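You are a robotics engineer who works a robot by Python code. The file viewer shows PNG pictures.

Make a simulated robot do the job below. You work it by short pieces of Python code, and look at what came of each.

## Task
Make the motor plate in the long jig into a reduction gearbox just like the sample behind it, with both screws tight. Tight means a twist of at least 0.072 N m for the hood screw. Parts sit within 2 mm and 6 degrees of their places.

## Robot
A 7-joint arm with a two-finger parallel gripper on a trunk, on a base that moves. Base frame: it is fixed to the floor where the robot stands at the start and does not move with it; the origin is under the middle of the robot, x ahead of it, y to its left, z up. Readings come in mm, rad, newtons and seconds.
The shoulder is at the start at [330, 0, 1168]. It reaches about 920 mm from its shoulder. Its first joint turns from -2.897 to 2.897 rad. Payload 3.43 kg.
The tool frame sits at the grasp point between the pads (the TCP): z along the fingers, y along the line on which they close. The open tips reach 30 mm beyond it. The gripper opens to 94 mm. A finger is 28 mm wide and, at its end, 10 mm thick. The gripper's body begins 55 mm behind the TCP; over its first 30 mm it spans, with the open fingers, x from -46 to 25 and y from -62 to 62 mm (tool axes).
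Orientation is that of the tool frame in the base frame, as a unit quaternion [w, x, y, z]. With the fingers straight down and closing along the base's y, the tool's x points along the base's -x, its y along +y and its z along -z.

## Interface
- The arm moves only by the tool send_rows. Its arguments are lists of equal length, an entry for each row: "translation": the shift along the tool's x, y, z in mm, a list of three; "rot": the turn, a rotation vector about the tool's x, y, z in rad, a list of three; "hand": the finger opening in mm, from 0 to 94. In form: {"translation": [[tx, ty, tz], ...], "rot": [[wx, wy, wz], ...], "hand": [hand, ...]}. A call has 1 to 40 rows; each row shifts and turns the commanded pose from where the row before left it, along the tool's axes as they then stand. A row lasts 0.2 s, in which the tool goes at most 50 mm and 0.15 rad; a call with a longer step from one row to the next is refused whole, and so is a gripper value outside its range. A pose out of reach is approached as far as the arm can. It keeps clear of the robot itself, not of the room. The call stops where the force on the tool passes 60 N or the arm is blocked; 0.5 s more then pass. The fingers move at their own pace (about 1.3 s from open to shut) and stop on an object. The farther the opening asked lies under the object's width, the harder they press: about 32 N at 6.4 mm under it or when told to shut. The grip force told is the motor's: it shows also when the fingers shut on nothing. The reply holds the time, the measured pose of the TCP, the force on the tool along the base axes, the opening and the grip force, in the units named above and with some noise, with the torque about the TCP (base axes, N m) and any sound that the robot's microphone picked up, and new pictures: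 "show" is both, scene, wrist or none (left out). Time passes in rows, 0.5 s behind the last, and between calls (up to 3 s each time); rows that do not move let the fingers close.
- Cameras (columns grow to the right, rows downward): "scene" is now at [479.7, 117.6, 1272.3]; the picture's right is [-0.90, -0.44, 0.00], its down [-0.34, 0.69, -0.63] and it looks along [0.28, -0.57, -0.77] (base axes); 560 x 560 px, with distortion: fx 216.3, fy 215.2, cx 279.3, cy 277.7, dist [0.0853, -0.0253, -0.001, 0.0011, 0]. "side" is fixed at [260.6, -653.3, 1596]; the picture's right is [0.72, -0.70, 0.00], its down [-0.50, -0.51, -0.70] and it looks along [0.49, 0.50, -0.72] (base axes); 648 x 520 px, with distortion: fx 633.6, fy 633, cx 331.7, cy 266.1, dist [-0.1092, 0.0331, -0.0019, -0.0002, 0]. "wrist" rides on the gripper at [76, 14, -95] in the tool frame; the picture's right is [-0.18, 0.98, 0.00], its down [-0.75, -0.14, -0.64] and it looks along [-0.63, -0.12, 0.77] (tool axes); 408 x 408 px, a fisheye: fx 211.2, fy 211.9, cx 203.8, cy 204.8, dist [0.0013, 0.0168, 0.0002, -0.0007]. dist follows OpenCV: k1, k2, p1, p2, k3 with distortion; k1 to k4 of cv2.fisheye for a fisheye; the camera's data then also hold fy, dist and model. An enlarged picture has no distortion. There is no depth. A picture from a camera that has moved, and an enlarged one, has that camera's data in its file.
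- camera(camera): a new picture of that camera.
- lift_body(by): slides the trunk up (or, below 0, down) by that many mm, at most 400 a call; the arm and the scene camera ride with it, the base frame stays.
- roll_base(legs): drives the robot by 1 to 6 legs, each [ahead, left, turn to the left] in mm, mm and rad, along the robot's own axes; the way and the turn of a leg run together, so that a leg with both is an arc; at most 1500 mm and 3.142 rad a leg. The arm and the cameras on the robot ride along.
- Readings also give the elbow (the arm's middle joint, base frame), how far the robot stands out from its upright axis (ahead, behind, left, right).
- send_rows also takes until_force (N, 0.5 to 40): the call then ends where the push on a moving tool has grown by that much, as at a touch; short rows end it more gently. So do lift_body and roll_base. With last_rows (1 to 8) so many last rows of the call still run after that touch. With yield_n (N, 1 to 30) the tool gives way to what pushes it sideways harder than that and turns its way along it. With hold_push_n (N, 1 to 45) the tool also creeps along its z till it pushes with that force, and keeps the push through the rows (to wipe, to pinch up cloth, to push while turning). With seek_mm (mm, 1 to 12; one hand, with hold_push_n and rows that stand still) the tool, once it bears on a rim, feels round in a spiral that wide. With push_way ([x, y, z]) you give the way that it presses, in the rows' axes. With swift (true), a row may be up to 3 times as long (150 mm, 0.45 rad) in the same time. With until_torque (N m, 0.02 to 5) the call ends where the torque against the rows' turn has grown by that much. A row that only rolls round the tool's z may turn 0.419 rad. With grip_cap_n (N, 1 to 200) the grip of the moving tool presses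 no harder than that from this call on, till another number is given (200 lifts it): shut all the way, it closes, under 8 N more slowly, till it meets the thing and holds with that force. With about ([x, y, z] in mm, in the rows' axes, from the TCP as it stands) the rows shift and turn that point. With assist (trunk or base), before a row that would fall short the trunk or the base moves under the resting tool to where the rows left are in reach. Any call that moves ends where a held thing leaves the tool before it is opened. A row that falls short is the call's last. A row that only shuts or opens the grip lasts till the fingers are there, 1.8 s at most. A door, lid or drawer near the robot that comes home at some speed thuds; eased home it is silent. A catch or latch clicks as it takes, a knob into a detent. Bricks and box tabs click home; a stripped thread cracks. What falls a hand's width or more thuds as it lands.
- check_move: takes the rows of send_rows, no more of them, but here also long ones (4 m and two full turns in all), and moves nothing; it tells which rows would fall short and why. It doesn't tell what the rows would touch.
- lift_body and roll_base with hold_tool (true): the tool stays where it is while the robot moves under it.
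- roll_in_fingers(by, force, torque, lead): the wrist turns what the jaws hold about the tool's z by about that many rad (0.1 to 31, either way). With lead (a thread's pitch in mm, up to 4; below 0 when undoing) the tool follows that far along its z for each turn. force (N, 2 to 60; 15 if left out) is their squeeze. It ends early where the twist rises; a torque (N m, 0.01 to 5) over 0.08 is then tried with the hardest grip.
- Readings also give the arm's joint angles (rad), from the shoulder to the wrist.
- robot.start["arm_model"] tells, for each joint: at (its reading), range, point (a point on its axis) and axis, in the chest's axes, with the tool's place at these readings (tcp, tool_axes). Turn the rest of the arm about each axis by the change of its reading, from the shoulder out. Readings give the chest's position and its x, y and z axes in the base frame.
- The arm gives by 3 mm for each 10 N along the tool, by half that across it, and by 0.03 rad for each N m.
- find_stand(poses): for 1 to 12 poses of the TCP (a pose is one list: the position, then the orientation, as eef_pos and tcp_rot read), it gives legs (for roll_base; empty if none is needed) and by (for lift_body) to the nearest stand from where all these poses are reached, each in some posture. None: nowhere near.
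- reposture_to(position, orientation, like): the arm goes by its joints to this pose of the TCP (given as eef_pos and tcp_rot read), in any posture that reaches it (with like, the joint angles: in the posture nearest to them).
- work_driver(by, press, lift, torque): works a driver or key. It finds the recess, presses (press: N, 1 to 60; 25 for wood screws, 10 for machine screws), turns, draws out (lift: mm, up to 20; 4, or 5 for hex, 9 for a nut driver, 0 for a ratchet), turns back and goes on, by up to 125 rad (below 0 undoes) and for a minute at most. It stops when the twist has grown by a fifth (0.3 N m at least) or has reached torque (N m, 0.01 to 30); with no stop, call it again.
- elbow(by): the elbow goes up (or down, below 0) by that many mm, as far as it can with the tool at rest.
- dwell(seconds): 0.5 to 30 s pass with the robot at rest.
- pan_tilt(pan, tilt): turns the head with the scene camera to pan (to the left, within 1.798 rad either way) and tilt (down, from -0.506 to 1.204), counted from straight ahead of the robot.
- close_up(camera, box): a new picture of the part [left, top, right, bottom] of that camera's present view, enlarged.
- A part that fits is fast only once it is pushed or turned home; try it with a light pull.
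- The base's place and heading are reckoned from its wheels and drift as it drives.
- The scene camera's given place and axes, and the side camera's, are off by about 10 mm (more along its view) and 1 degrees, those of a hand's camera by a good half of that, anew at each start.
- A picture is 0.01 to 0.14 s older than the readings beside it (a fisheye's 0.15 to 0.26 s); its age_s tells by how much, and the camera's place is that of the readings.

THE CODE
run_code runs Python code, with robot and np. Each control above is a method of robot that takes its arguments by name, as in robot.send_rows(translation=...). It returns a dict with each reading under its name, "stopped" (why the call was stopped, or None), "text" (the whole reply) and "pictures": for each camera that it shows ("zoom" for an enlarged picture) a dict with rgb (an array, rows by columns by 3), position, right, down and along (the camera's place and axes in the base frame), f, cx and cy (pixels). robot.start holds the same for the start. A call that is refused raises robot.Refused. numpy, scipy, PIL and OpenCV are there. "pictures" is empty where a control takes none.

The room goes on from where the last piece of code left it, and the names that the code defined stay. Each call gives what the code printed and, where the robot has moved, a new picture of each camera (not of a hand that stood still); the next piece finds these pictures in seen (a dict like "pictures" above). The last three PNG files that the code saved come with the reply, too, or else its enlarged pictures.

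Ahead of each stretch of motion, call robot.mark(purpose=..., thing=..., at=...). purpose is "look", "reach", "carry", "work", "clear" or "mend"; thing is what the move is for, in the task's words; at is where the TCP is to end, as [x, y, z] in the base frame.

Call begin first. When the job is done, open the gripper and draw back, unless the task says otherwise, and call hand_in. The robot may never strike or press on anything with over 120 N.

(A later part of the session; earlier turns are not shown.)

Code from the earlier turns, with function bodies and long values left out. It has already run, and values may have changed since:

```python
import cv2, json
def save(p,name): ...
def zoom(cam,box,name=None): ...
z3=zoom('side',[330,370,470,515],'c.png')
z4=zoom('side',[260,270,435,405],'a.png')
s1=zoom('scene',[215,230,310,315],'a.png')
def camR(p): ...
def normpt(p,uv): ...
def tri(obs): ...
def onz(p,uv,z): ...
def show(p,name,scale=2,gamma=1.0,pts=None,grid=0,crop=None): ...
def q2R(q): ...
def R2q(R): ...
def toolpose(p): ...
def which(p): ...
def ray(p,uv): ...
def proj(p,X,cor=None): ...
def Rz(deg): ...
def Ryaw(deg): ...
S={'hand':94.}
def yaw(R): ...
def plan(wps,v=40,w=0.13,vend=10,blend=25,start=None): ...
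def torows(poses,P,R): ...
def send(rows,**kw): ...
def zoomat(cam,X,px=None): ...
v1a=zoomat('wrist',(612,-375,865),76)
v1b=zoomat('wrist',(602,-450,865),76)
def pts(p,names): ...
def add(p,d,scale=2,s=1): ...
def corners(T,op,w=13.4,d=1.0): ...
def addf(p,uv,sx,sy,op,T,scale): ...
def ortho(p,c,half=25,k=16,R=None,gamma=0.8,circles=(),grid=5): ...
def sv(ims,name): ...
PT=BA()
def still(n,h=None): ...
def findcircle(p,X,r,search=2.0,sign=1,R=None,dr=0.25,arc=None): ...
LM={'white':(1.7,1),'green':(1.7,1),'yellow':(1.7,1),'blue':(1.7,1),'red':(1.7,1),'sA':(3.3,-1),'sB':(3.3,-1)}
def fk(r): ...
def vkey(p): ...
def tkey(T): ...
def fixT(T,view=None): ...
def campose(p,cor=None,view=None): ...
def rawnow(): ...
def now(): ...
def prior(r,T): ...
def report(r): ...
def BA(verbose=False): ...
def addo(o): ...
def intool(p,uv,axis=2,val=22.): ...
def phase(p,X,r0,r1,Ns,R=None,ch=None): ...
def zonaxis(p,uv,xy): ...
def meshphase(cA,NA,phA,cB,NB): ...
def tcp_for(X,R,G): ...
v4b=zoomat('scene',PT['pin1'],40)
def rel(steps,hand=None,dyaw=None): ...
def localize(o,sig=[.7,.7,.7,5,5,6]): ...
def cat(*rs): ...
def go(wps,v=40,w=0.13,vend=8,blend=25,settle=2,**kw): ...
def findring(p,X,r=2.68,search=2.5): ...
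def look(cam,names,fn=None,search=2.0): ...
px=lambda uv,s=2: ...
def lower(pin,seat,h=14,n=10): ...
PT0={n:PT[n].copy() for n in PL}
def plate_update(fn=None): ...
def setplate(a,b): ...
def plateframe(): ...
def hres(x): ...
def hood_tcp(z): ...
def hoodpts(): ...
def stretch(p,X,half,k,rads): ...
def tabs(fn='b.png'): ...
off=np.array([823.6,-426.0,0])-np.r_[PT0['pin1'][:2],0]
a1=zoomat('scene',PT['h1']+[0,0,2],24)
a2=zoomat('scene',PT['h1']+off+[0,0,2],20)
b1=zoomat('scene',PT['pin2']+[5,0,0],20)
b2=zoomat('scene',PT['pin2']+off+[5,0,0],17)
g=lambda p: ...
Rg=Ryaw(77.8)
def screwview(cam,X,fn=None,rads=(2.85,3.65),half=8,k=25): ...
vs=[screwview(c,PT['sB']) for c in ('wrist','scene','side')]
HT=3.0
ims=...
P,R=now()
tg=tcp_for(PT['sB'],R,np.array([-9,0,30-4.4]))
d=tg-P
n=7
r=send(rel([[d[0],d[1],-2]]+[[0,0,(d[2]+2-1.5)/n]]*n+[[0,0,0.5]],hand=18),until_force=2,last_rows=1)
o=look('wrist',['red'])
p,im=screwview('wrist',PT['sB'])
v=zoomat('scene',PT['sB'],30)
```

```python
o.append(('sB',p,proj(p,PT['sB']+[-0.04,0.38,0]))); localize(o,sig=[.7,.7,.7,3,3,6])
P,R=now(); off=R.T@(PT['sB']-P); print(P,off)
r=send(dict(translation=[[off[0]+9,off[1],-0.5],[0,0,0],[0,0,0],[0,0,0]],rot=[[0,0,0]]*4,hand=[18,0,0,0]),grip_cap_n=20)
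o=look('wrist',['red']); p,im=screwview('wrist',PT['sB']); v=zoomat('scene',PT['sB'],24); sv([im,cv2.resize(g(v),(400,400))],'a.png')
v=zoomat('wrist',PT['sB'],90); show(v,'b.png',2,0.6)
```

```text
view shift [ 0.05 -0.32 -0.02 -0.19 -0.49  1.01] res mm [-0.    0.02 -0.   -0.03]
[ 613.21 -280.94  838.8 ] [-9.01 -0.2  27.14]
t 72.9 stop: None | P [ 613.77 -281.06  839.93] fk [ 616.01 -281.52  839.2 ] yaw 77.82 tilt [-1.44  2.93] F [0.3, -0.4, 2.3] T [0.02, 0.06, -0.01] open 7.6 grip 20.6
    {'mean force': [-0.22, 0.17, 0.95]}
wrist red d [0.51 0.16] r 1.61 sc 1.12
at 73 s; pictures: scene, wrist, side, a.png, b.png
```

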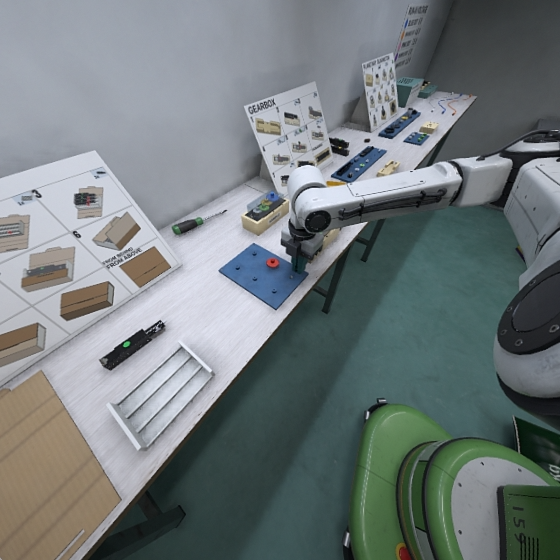

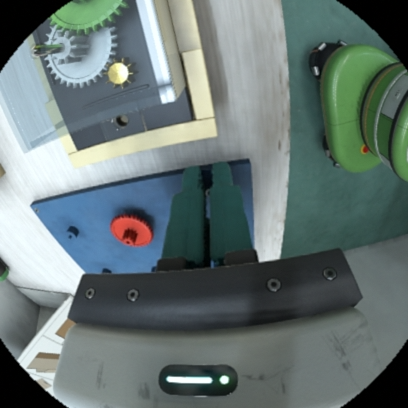

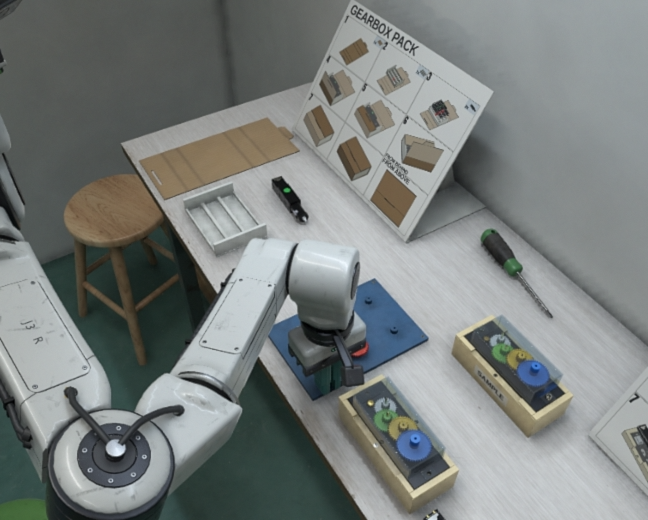

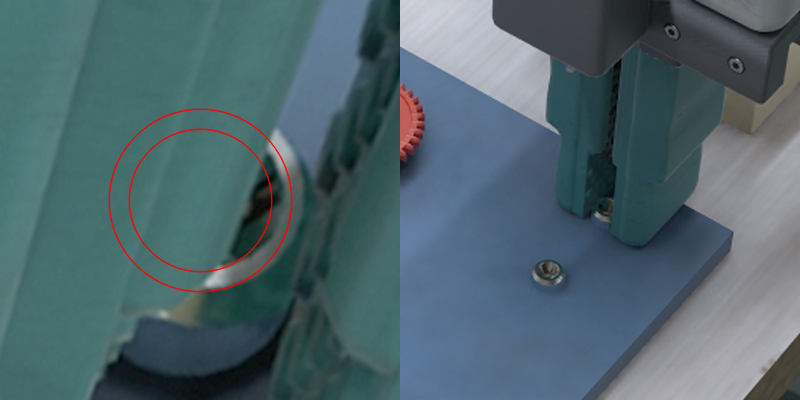

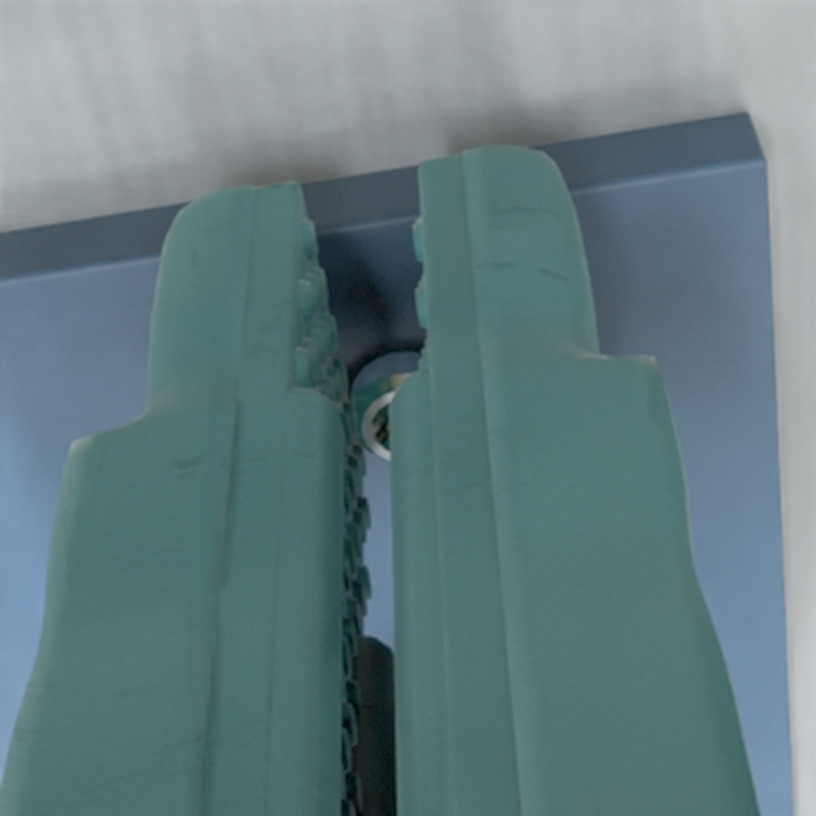

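```python
G=np.array([-9,0,27.6])
robot.mark(purpose='carry',thing='first hood screw',at=tcp_for(PT['h2']+[0,0,12],Ryaw(77.8),G).round(1).tolist())
P,R=now()
r=go([(P+[0,0,60],None,None)],v=16,vend=5,settle=2)
P,R=now(); X=P+R@G
def sideview(p,X,half=12,k=22,grid=2,gamma=.6):
    """upright plane through X facing the camera"""
    o,_=campose(p); d=X-o; d[2]=0; d/=np.linalg.norm(d); Rv=np.array([[d[1],-d[0],0],[0,0,1],-d]).T
    return ortho(p,X,half,k,Rv,gamma,grid=grid),Rv
o=look('wrist',['red','jA']); localize(o[:1],sig=[.7,.7,.7,2,2,4]); P,R=now(); X=P+R@(G+[0,0,4])
ims=[]
for c,w in (('scene',24),('side',50),('wrist',50)):
    p=zoomat(c,X,w); im,Rv=sideview(p,X); print(c,Rv[:,0]); ims.append(im)
sv(ims,'a.png')
```

```text
t 74.8 stop: None | P [ 613.79 -281.    899.95] fk [ 615.53 -281.79  899.56] yaw 77.78 tilt [-0.94  1.1 ] F [0.2, 0.5, -1.3] T [0.03, -0.01, 0.03] open 7.6 grip 19.8
    {'mean force': [0.1, 0.06, -0.14]}
wrist red d [0.45 0.22] r 1.60 sc 1.13
wrist jA d [ 1.75 -0.5 ] r 3.00 sc 0.00
view shift [-0.27 -0.07 -0.21 -0.07  0.28 -0.04] res mm [ 0.01 -0.01]
scene [-0.95 -0.31  0.  ]
side [ 0.73 -0.68  0.  ]
wrist [ 0.94 -0.34  0.  ]
at 75 s; pictures: scene, wrist, side, a.png
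```

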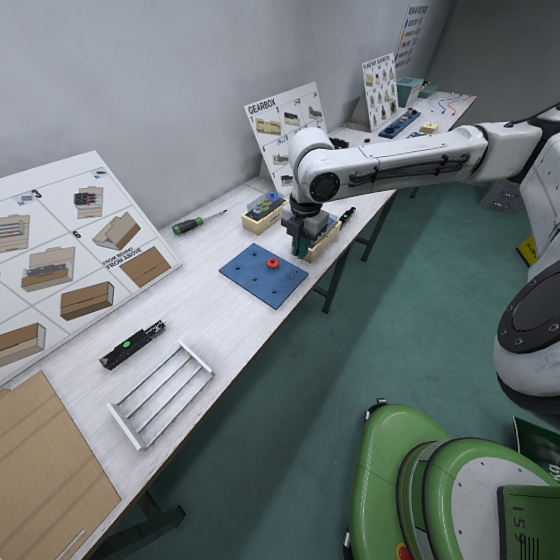

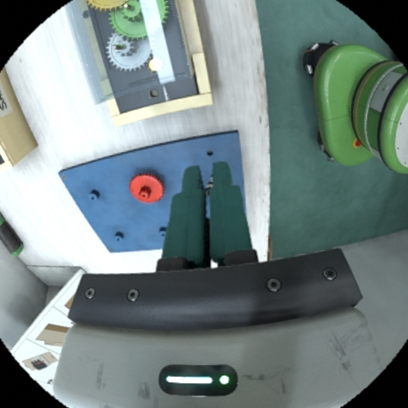

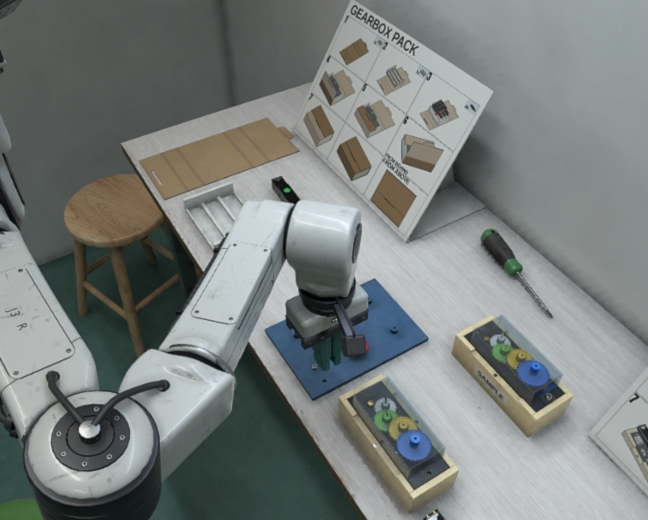

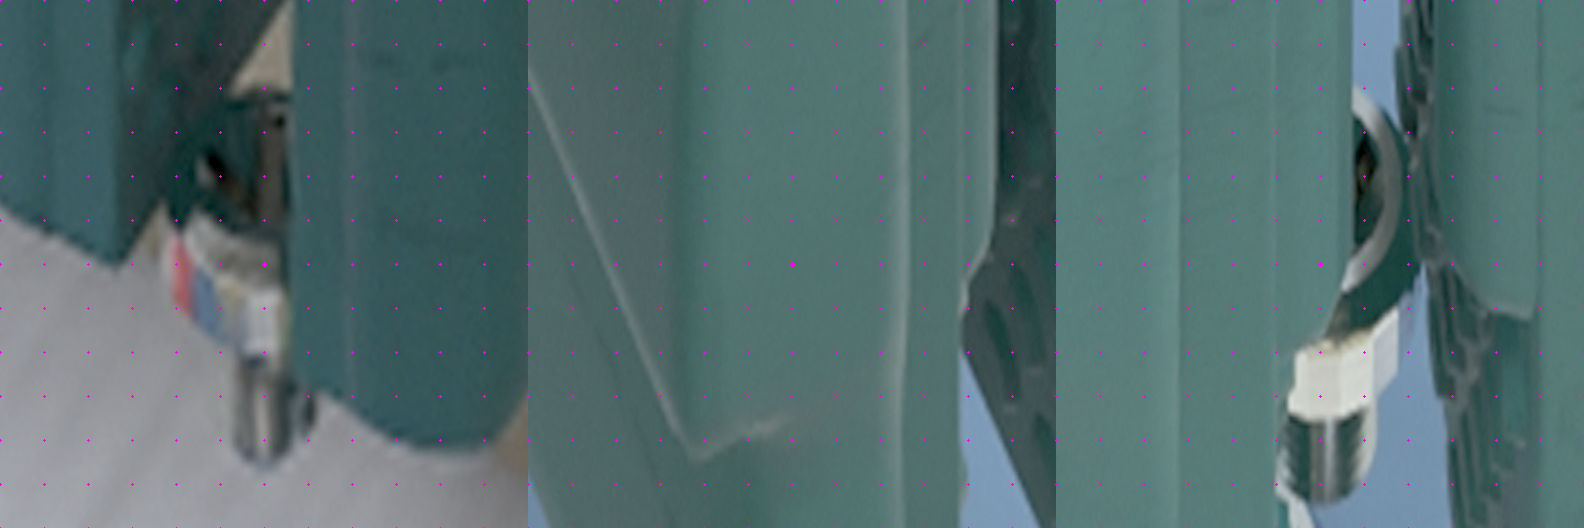

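```python
GT=np.array([-9,0,39.]); Rw=Ryaw(77.8); ax=Rw[:,0]
tgt=tcp_for(PT['h2']+[0,0,3+6],Rw,GT)
P,R=now()
r=go([(P+[0,-10,45],None,None),(tgt+ax*5+[0,0,48],Rw,None),(tgt+ax*1.2,Rw,None)],v=36,vend=6,blend=16,settle=3)
o=look('wrist',['bluetop','jA','jB'],fn='c.png')
P,R=now(); tip=P+R@GT; hole=PT['h2']+[0,0,3]; print(tip-hole)
v=zoomat('wrist',hole+[0,0,8],110); show(v,'b.png',2,0.6,pts=[proj(v,hole),proj(v,tip)])
vw=zoomat('wrist',hole+[0,0,4],50); vsd=zoomat('side',hole+[0,0,4],50); vsc=zoomat('scene',hole+[0,0,4],24)
sv(np.vstack([np.hstack([stretch(p,hole,10,22,[2.9]) for p in (vw,vsd,vsc)]),np.hstack([sideview(p,tip,10,22)[0] for p in (vw,vsd,vsc)])]),'a.png')
```

```text
t 78.1 stop: None | P [ 592.31 -494.32  899.61] fk [ 595.54 -494.44  898.84] yaw 77.89 tilt [-0.85  2.63] F [0.5, 0.2, -0.2] T [0.03, 0.01, -0.05] open 7.6 grip 20.1
    {'mean force': [0.2, -0.19, 0.16]}
wrist bluetop d [-0.57 -0.83] r 1.50 sc 0.05
wrist jA d [-0.99 -0.31] r 2.80 sc 0.60
wrist jB d [ 1.75 -0.5 ] r 3.00 sc 0.00
[-0.63 -0.68  6.25]
at 78 s; pictures: scene, wrist, side, c.png, b.png, a.png
```

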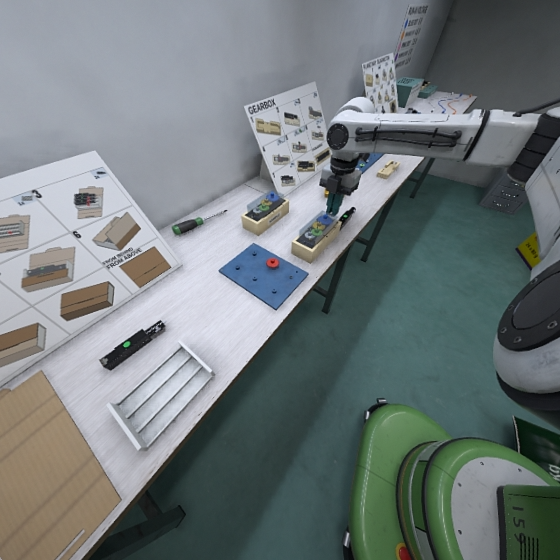

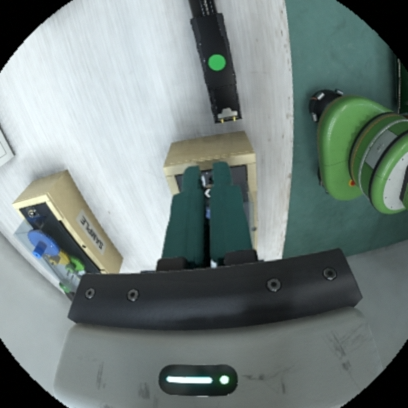

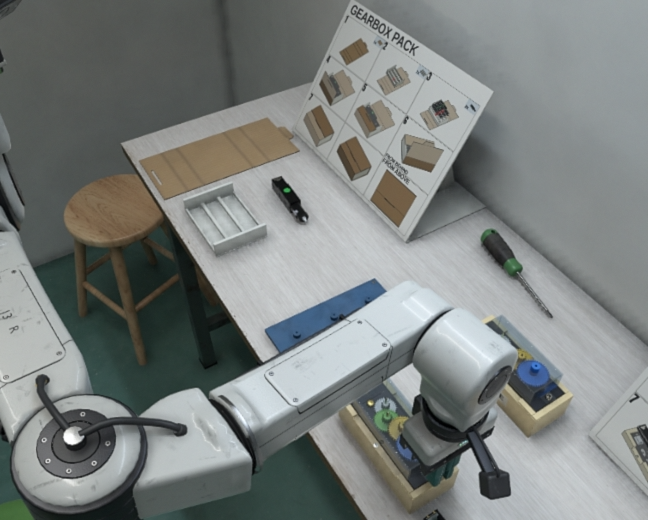

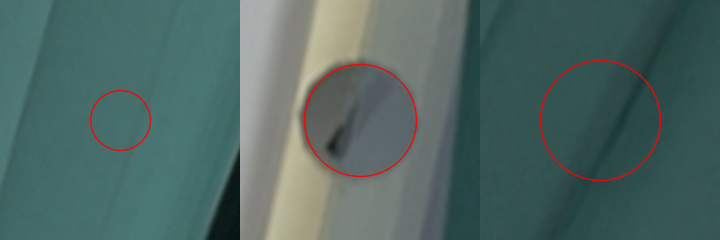

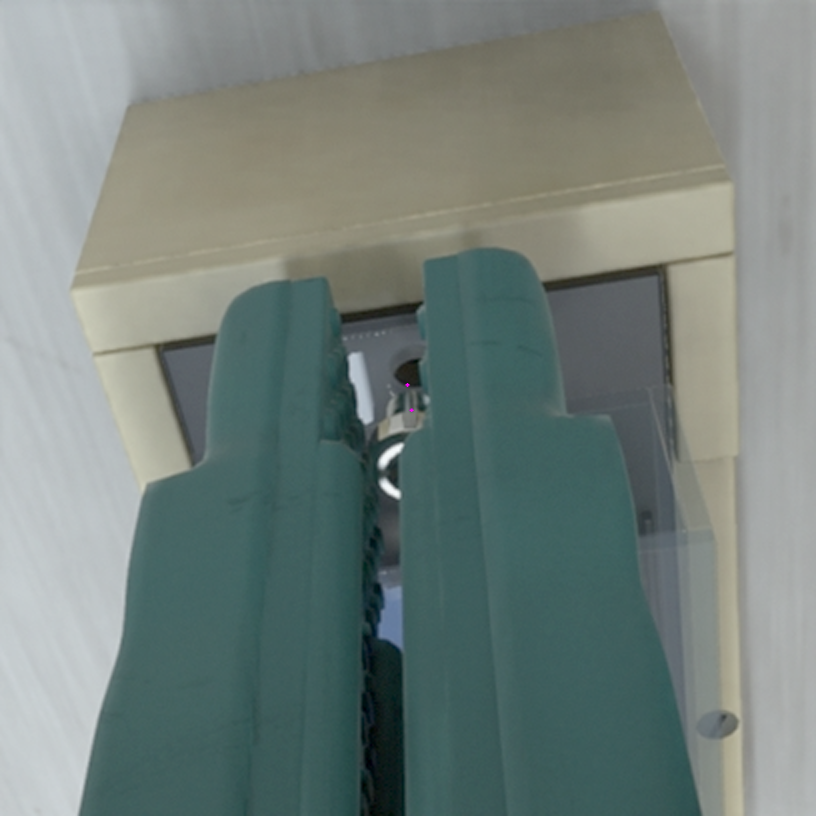

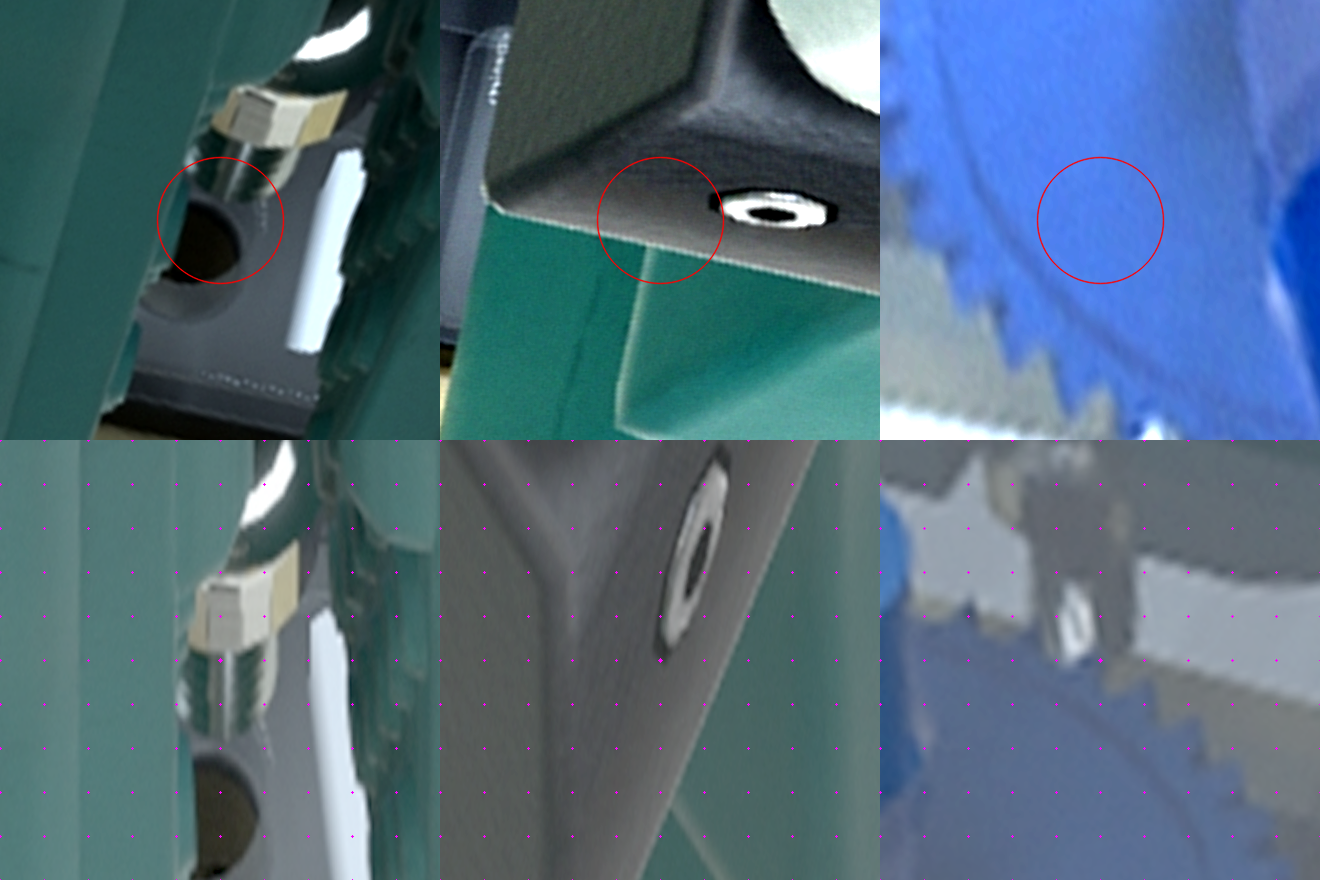

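```python
c0=(PT0['h1']+PT0['h2'])/2; d0=PT0['h2']-PT0['h1']; Rp0=Rz(np.degrees(np.arctan2(d0[1],d0[0])))
print(Rp0.T@(np.array([653,-346.78,851.1])-c0),Rp0.T@(np.array([620.34,-497.13,851.1])-c0))
c,Rp=plateframe()
ob=[o[1],(hole,vw,proj(vw,hole+[-1.0,0,0])),(np.array([625.89,-507.55,850.5]),v,px((72,289))),(c+Rp@[77,27.9,-.2],v,px((163,349))),(c+Rp@[77,-27.9,-.2],v,px((659,275)))]
localize(ob,sig=[.7,.7,.7,3,3,6])
GT=np.array([-9,-0.15,39.])
P,R=now(); tip=P+R@GT; d=hole-tip; print(d,'direct',onz(vw,ob[1][2],hole[2])-tip)
vs_=zoomat('scene',tip+[0,0,8],20); show(vs_,'a.png',1.5,0.6,pts=list(proj(vs_,corners((P,R),7.6,13.4,0.8)))+[proj(vs_,tip)])
vs_=zoomat('side',tip+[0,-10,8],60); show(vs_,'b.png',1.5,0.6,pts=list(proj(vs_,corners((P,R),7.6,13.4,0.8))))
```

```text
[-77.11  27.82  -0.25] [76.75 27.82 -0.25]
view shift [ 0.76 -0.26  0.5   0.16 -2.42  0.26] res mm [-0.07  0.05 -0.04 -0.04  0.26  0.13 -0.42  0.05  0.14 -0.2 ]
[-0.37  0.97 -6.75] direct [-0.4   1.03 -6.75]
at 78 s; pictures: a.png, b.png
```

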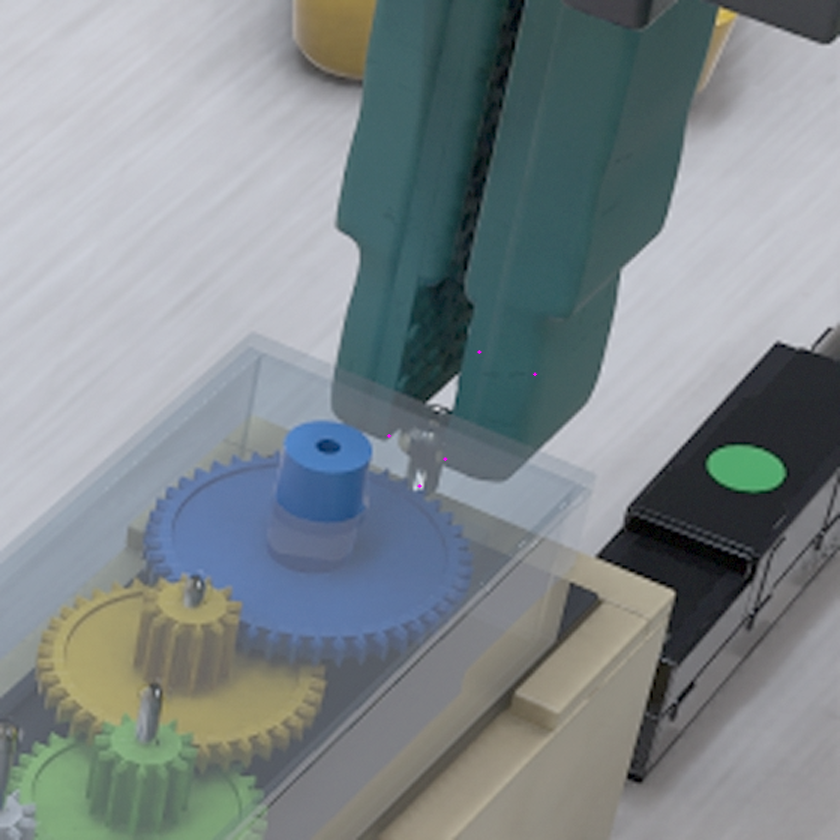

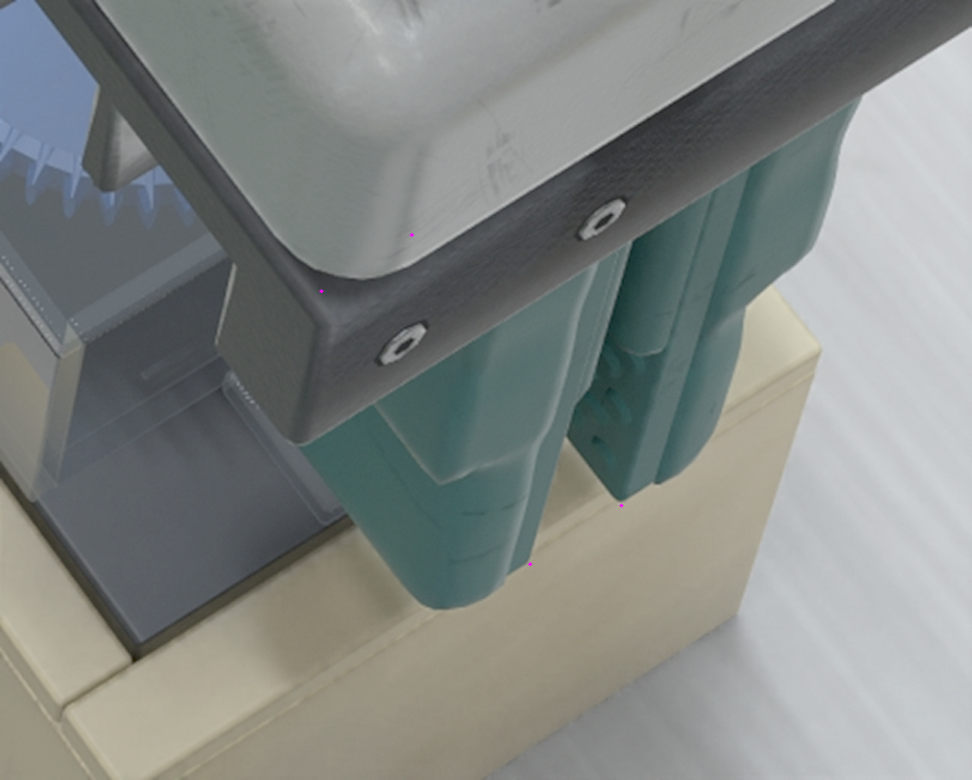

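```python
z0=fk(S['r'])[0][2]; tipz=tip[2]
r=send(rel([[-0.3,0.7,-2],[0,0,-2]]+[[0,0,-1]]*9),until_force=2)
P,R=now(); tip=P+R@GT; print(tip-hole,'by fk',tipz+fk(r)[0][2]-z0-hole[2])
v=zoomat('wrist',hole+[0,0,6],90); show(v,'b.png',2,0.6,pts=[proj(v,hole)])
vw=zoomat('wrist',hole+[0,0,4],50); sv([stretch(vw,hole,10,26,[2.9]),sideview(vw,hole,10,26)[0]],'a.png')
```

```text
t 80.8 stop: stopped in row 11: the force on the tool changed by as much as was asked; the commanded pose now lies on the row's line, as far along as the tool got | P [ 593.28 -493.6   889.37] fk [ 594.75 -494.15  888.89] yaw 77.78 tilt [0.02 1.86] F [-0.3, 0.5, 0.4] T [-0.03, 0.02, 0.02] open 7.7 grip 20.9
    {'stopped in row 11': "the force on the tool changed by as much as was asked; the commanded pose now lies on the row's line, as far along as the tool got"}
[ 0.54 -0.02 -4.  ] by fk -3.200070671163985
at 81 s; pictures: scene, wrist, side, b.png, a.png
```

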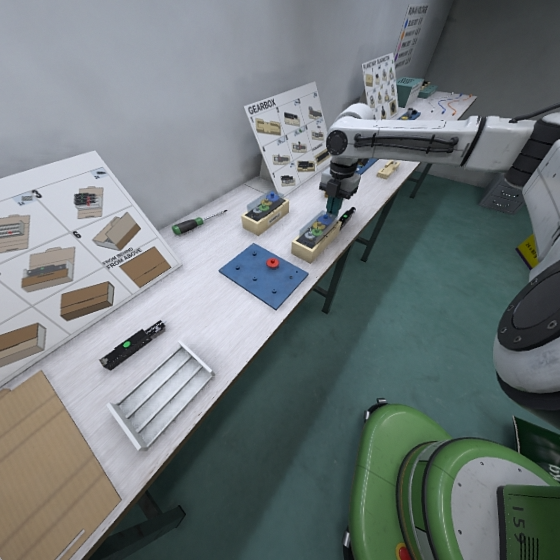

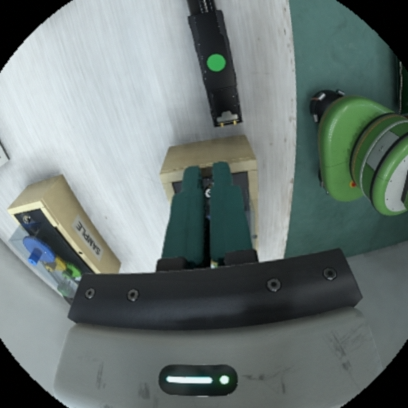

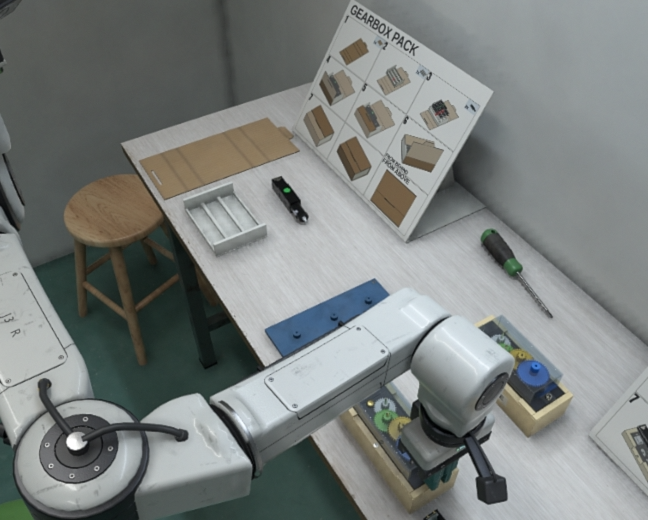

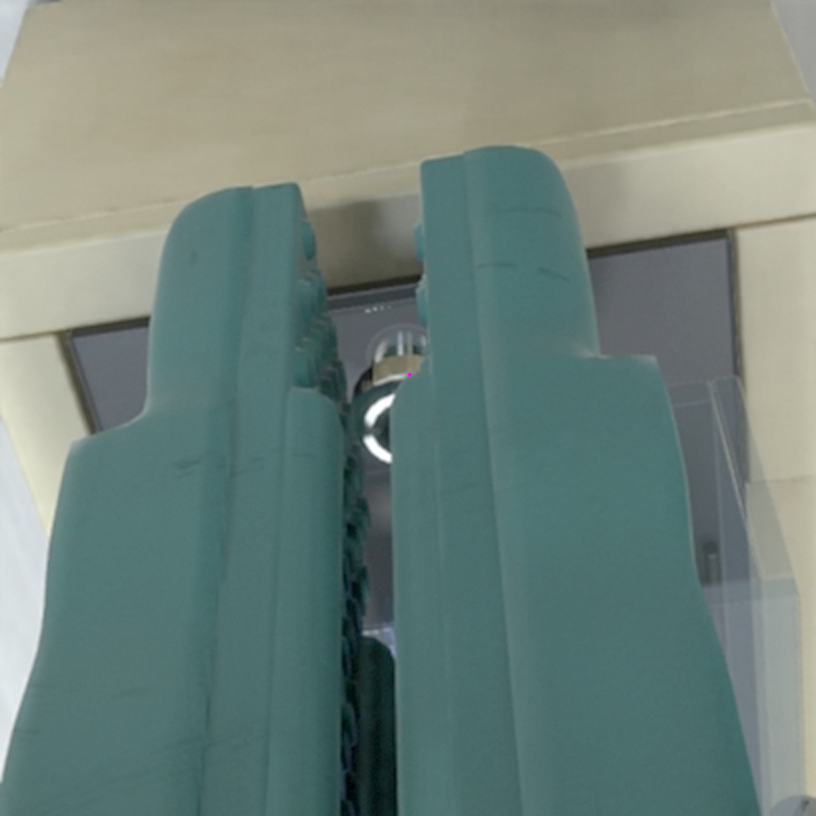

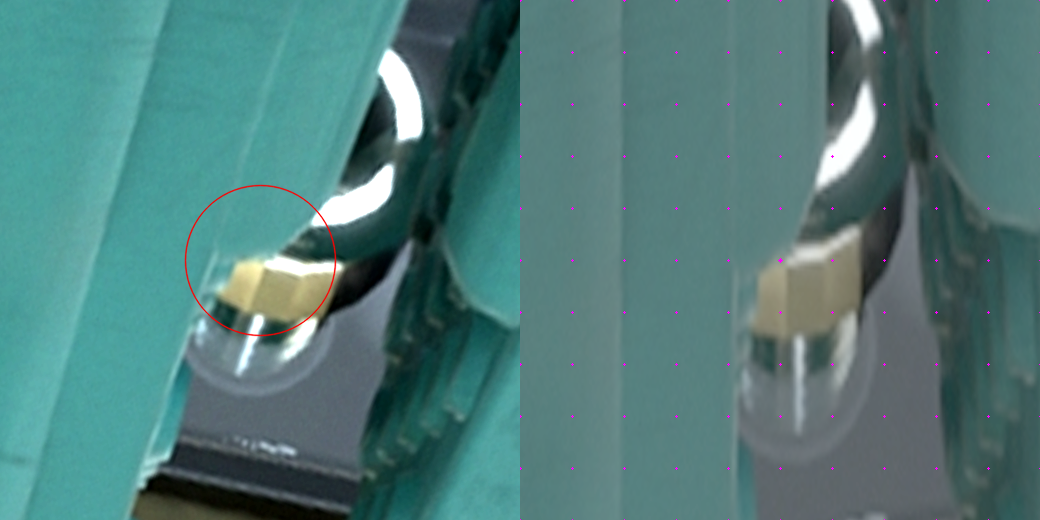

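```python
P,R=now()
robot.mark(purpose='clear',thing='first hood screw',at=(P+[0,0,45]).round(1).tolist())
r=send(still(2,18))
Rg=Ryaw(77.8); tg=tcp_for(PT['sA'],Rg,np.array([9,0,30+3.]))
robot.mark(purpose='reach',thing='second hood screw',at=(tg-[0,0,6]).round(1).tolist())
P,R=now()
r=go([(P+ax*3+[0,0,48],None,18),((617,-305,937),Rg,18),(tg+[0,0,60],Rg,18),(tg,Rg,18)],v=36,vend=6,blend=16,settle=3)
o=look('wrist',['red'])
vs=[screwview(c,PT['sA']) for c in ('wrist',)]; sv([v[1] for v in vs],'a.png')
X=PT['h2']+[0,0,11.3]
p=zoomat('side',X-[0,0,4],40); show(p,'b.png',1.5,0.7,pts=[proj(p,X)])
p2=zoomat('scene',X,20); sv([ortho(p,X,8,30,circles=(2.85,3.65),grid=0),ortho(p2,X,8,30,circles=(2.85,3.65),grid=0),sideview(p,X-[0,0,4],12,20)[0]],'c.png')
```

```text
t 81.7 stop: None | P [ 593.43 -493.8   888.96] fk [ 594.93 -494.59  888.43] yaw 77.78 tilt [-0.09  2.08] F [0.0, 0.7, -0.5] T [0.0, -0.02, -0.04] open 17.9 grip 0.0
    {'mean force': [-0.29, -0.02, 0.63]}
t 85.4 stop: None | P [ 622.45 -235.84  845.12] fk [ 624.33 -236.9   844.21] yaw 77.71 tilt [ 0.67 -1.21] F [-0.5, -0.2, 0.9] T [0.02, -0.01, -0.02] open 17.9 grip 0.0
    {'mean force': [0.33, -0.18, 0.01]}
wrist red d [1.07 0.4 ] r 1.63 sc 1.14
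at 85 s; pictures: scene, wrist, side, a.png, b.png, c.png
```

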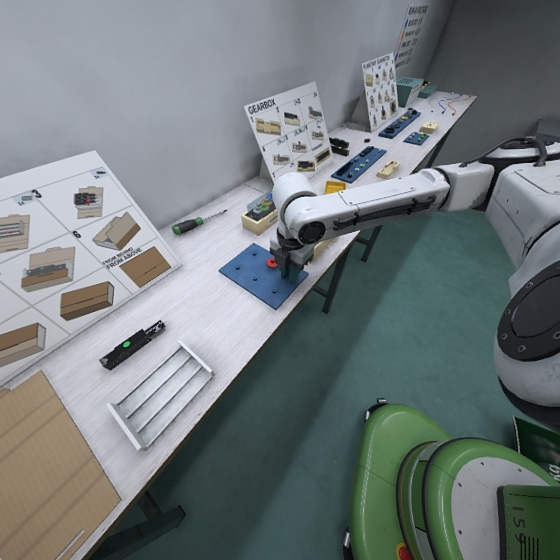

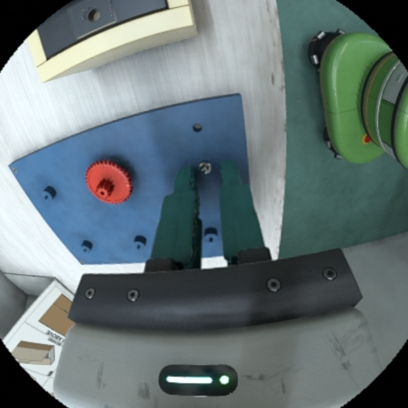

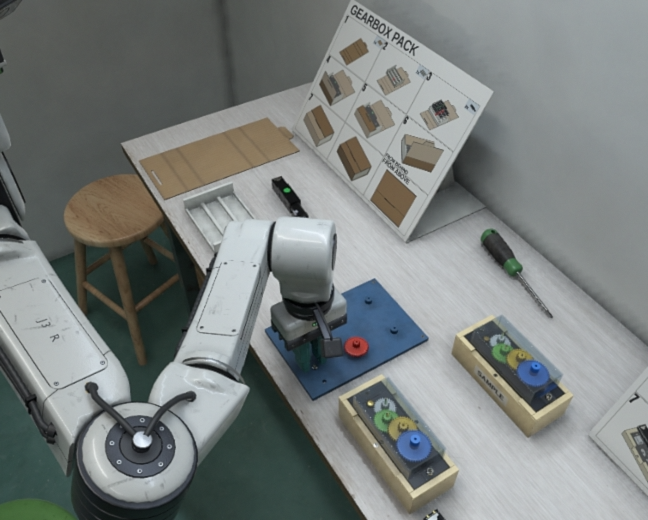

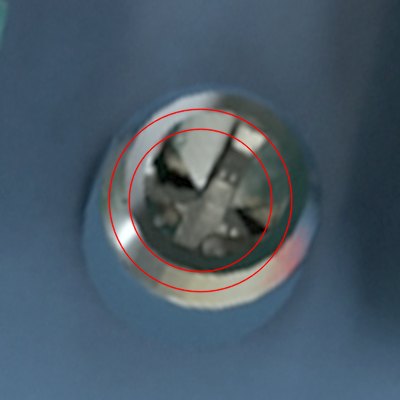

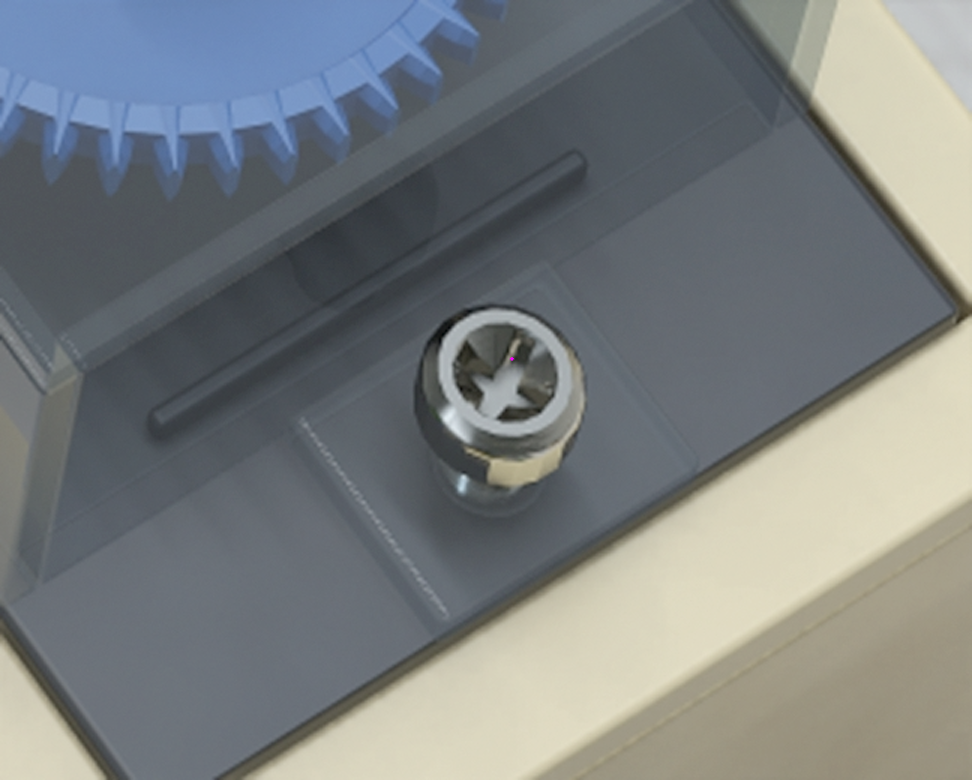

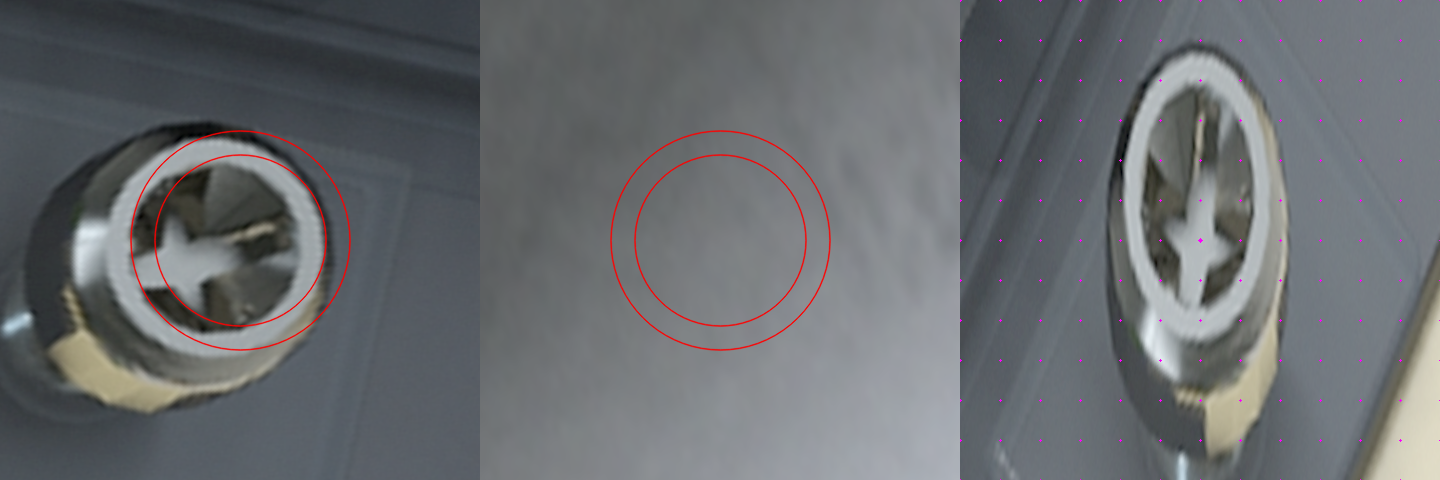

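```python
sB_side=(p,proj(p,X+[-0.83,-0.25,0]))
o.append(('sA',vs[0][0],proj(vs[0][0],PT['sA']+[0.6,0.7,0]))); localize(o,sig=[.7,.7,.7,3,3,6])
P,R=now(); print(R.T@(PT['sA']-P)); tg=tcp_for(PT['sA'],R,np.array([9,0,26.8])); d=tg-P; print(d)
n=7; r=send(rel([[d[0],d[1],-2]]+[[0,0,(d[2]+2-2.5)/n]]*n+[[0,0,0.6]],hand=18),until_force=2,last_rows=1)
o=look('wrist',['red']); localize(o,sig=[.7,.7,.7,2,2,4]); P,R=now(); off=R.T@(PT['sA']-P); print(off)
p,im=screwview('wrist',PT['sA']); sv(im,'a.png')
```

```text
view shift [-0.45 -0.25 -0.74 -0.2   0.29  2.31] res mm [ 0.03  0.01 -0.02 -0.04]
[ 8.6  -1.07 32.69]
[ 1.13  0.16 -5.89]
t 87.7 stop: None | P [ 623.37 -235.1   839.27] fk [ 625.8  -236.19  839.2 ] yaw 77.79 tilt [-0.79 -0.66] F [-0.8, -0.3, 0.4] T [-0.03, 0.01, 0.01] open 17.9 grip 0.2
    {'a touch in row 7; it went on from row 9': ''}
wrist red d [0.59 1.07] r 1.63 sc 1.15
view shift [-0.12 -0.74 -0.42  0.05  0.22 -1.53] res mm [-0.01 -0.03]
[ 9.13  0.03 27.16]
at 88 s; pictures: scene, wrist, side, a.png
```

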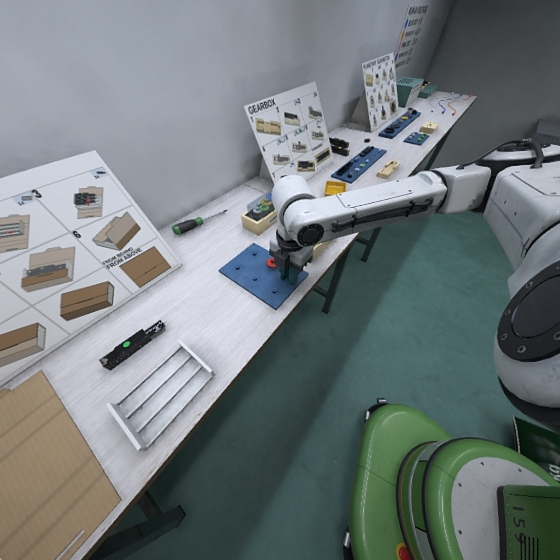

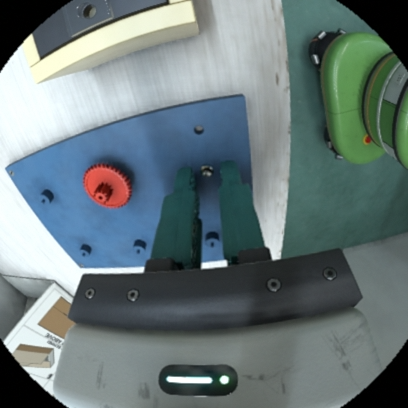

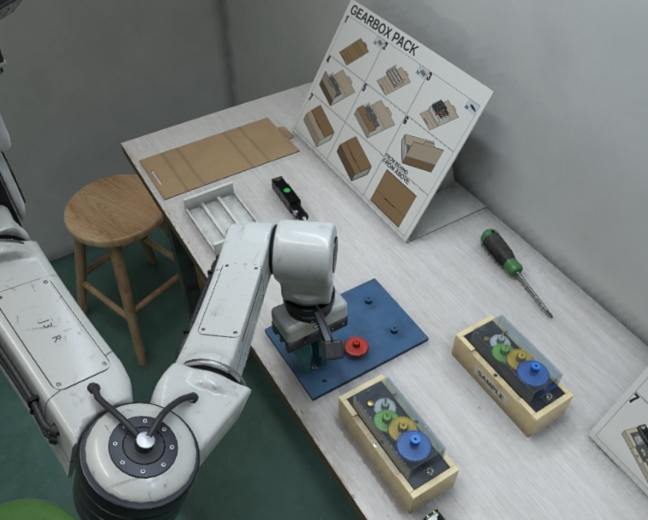

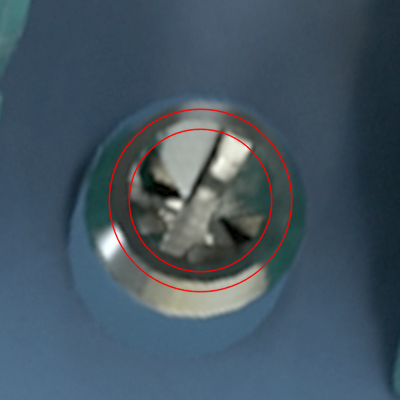

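```python
r=send(dict(translation=[[0,0,-0.3],[0,0,0],[0,0,0],[0,0,0]],rot=[[0,0,0]]*4,hand=[18,0,0,0]),grip_cap_n=20)
assert 6.5<r['opening']<9
GT=np.array([9.0,0,38.8]); Rw=Ryaw(77.8); hole=PT['h1']+[0,0,3]
tgt=tcp_for(hole+[0,0,6],Rw,GT)
robot.mark(purpose='carry',thing='second hood screw',at=(tgt-[0,0,9.5]).round(1).tolist())
P,R=now()
r=go([(P+[0,0,45],None,None),(tgt-ax*45+[0,0,14],Rw,None),(tgt-ax*5+[0,0,10],Rw,None),(tgt-ax*1.5,Rw,None)],v=24,vend=5,blend=16,settle=3)
o=look('wrist',['bluetop','jA','jB'],fn='c.png'); localize(o[:2],sig=[.7,.7,.7,3,3,6])
P,R=now(); tip=P+R@GT; print(tip-hole)
v=zoomat('wrist',hole+[0,0,8],110); show(v,'b.png',2,0.6,pts=[proj(v,hole),proj(v,tip),proj(v,PT['pinion'])])
vw=zoomat('wrist',hole+[0,0,4],50); vsd=zoomat('side',hole+[0,0,4],50); vsc=zoomat('scene',hole+[0,0,4],24)
sv(np.vstack([np.hstack([stretch(p,hole,10,22,[2.9]) for p in (vw,vsd,vsc)]),np.hstack([sideview(p,tip,10,22)[0] for p in (vw,vsd,vsc)])]),'a.png')
```

```text
t 89.4 stop: None | P [ 623.29 -235.39  840.27] fk [ 625.47 -235.77  839.22] yaw 77.71 tilt [-0.04  0.34] F [0.1, 0.1, 0.0] T [-0.03, -0.01, 0.0] open 7.7 grip 22.2
    {'mean force': [0.06, 0.15, -0.09]}
t 92.3 stop: None | P [ 626.94 -337.93  899.06] fk [ 626.98 -337.71  898.8 ] yaw 77.79 tilt [-0.32  0.21] F [0.0, 0.1, 0.6] T [-0.01, -0.03, 0.02] open 7.7 grip 23.0
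    {'mean force': [0.32, -0.1, -0.01]}
wrist bluetop d [0.8  2.39] r 0.35 sc 0.65
wrist jA d [ 0.1 -0.5] r 3.04 sc 0.49
wrist jB d [ 0.25 -0.49] r 2.85 sc 0.73
view shift [  2.71  -1.44   5.4    0.22  -4.33 -34.02] res mm [ 0.02 -0.11 -0.08  0.19]
[ 2.8  -0.07 11.33]
at 92 s; pictures: scene, wrist, side, c.png, b.png, a.png
```

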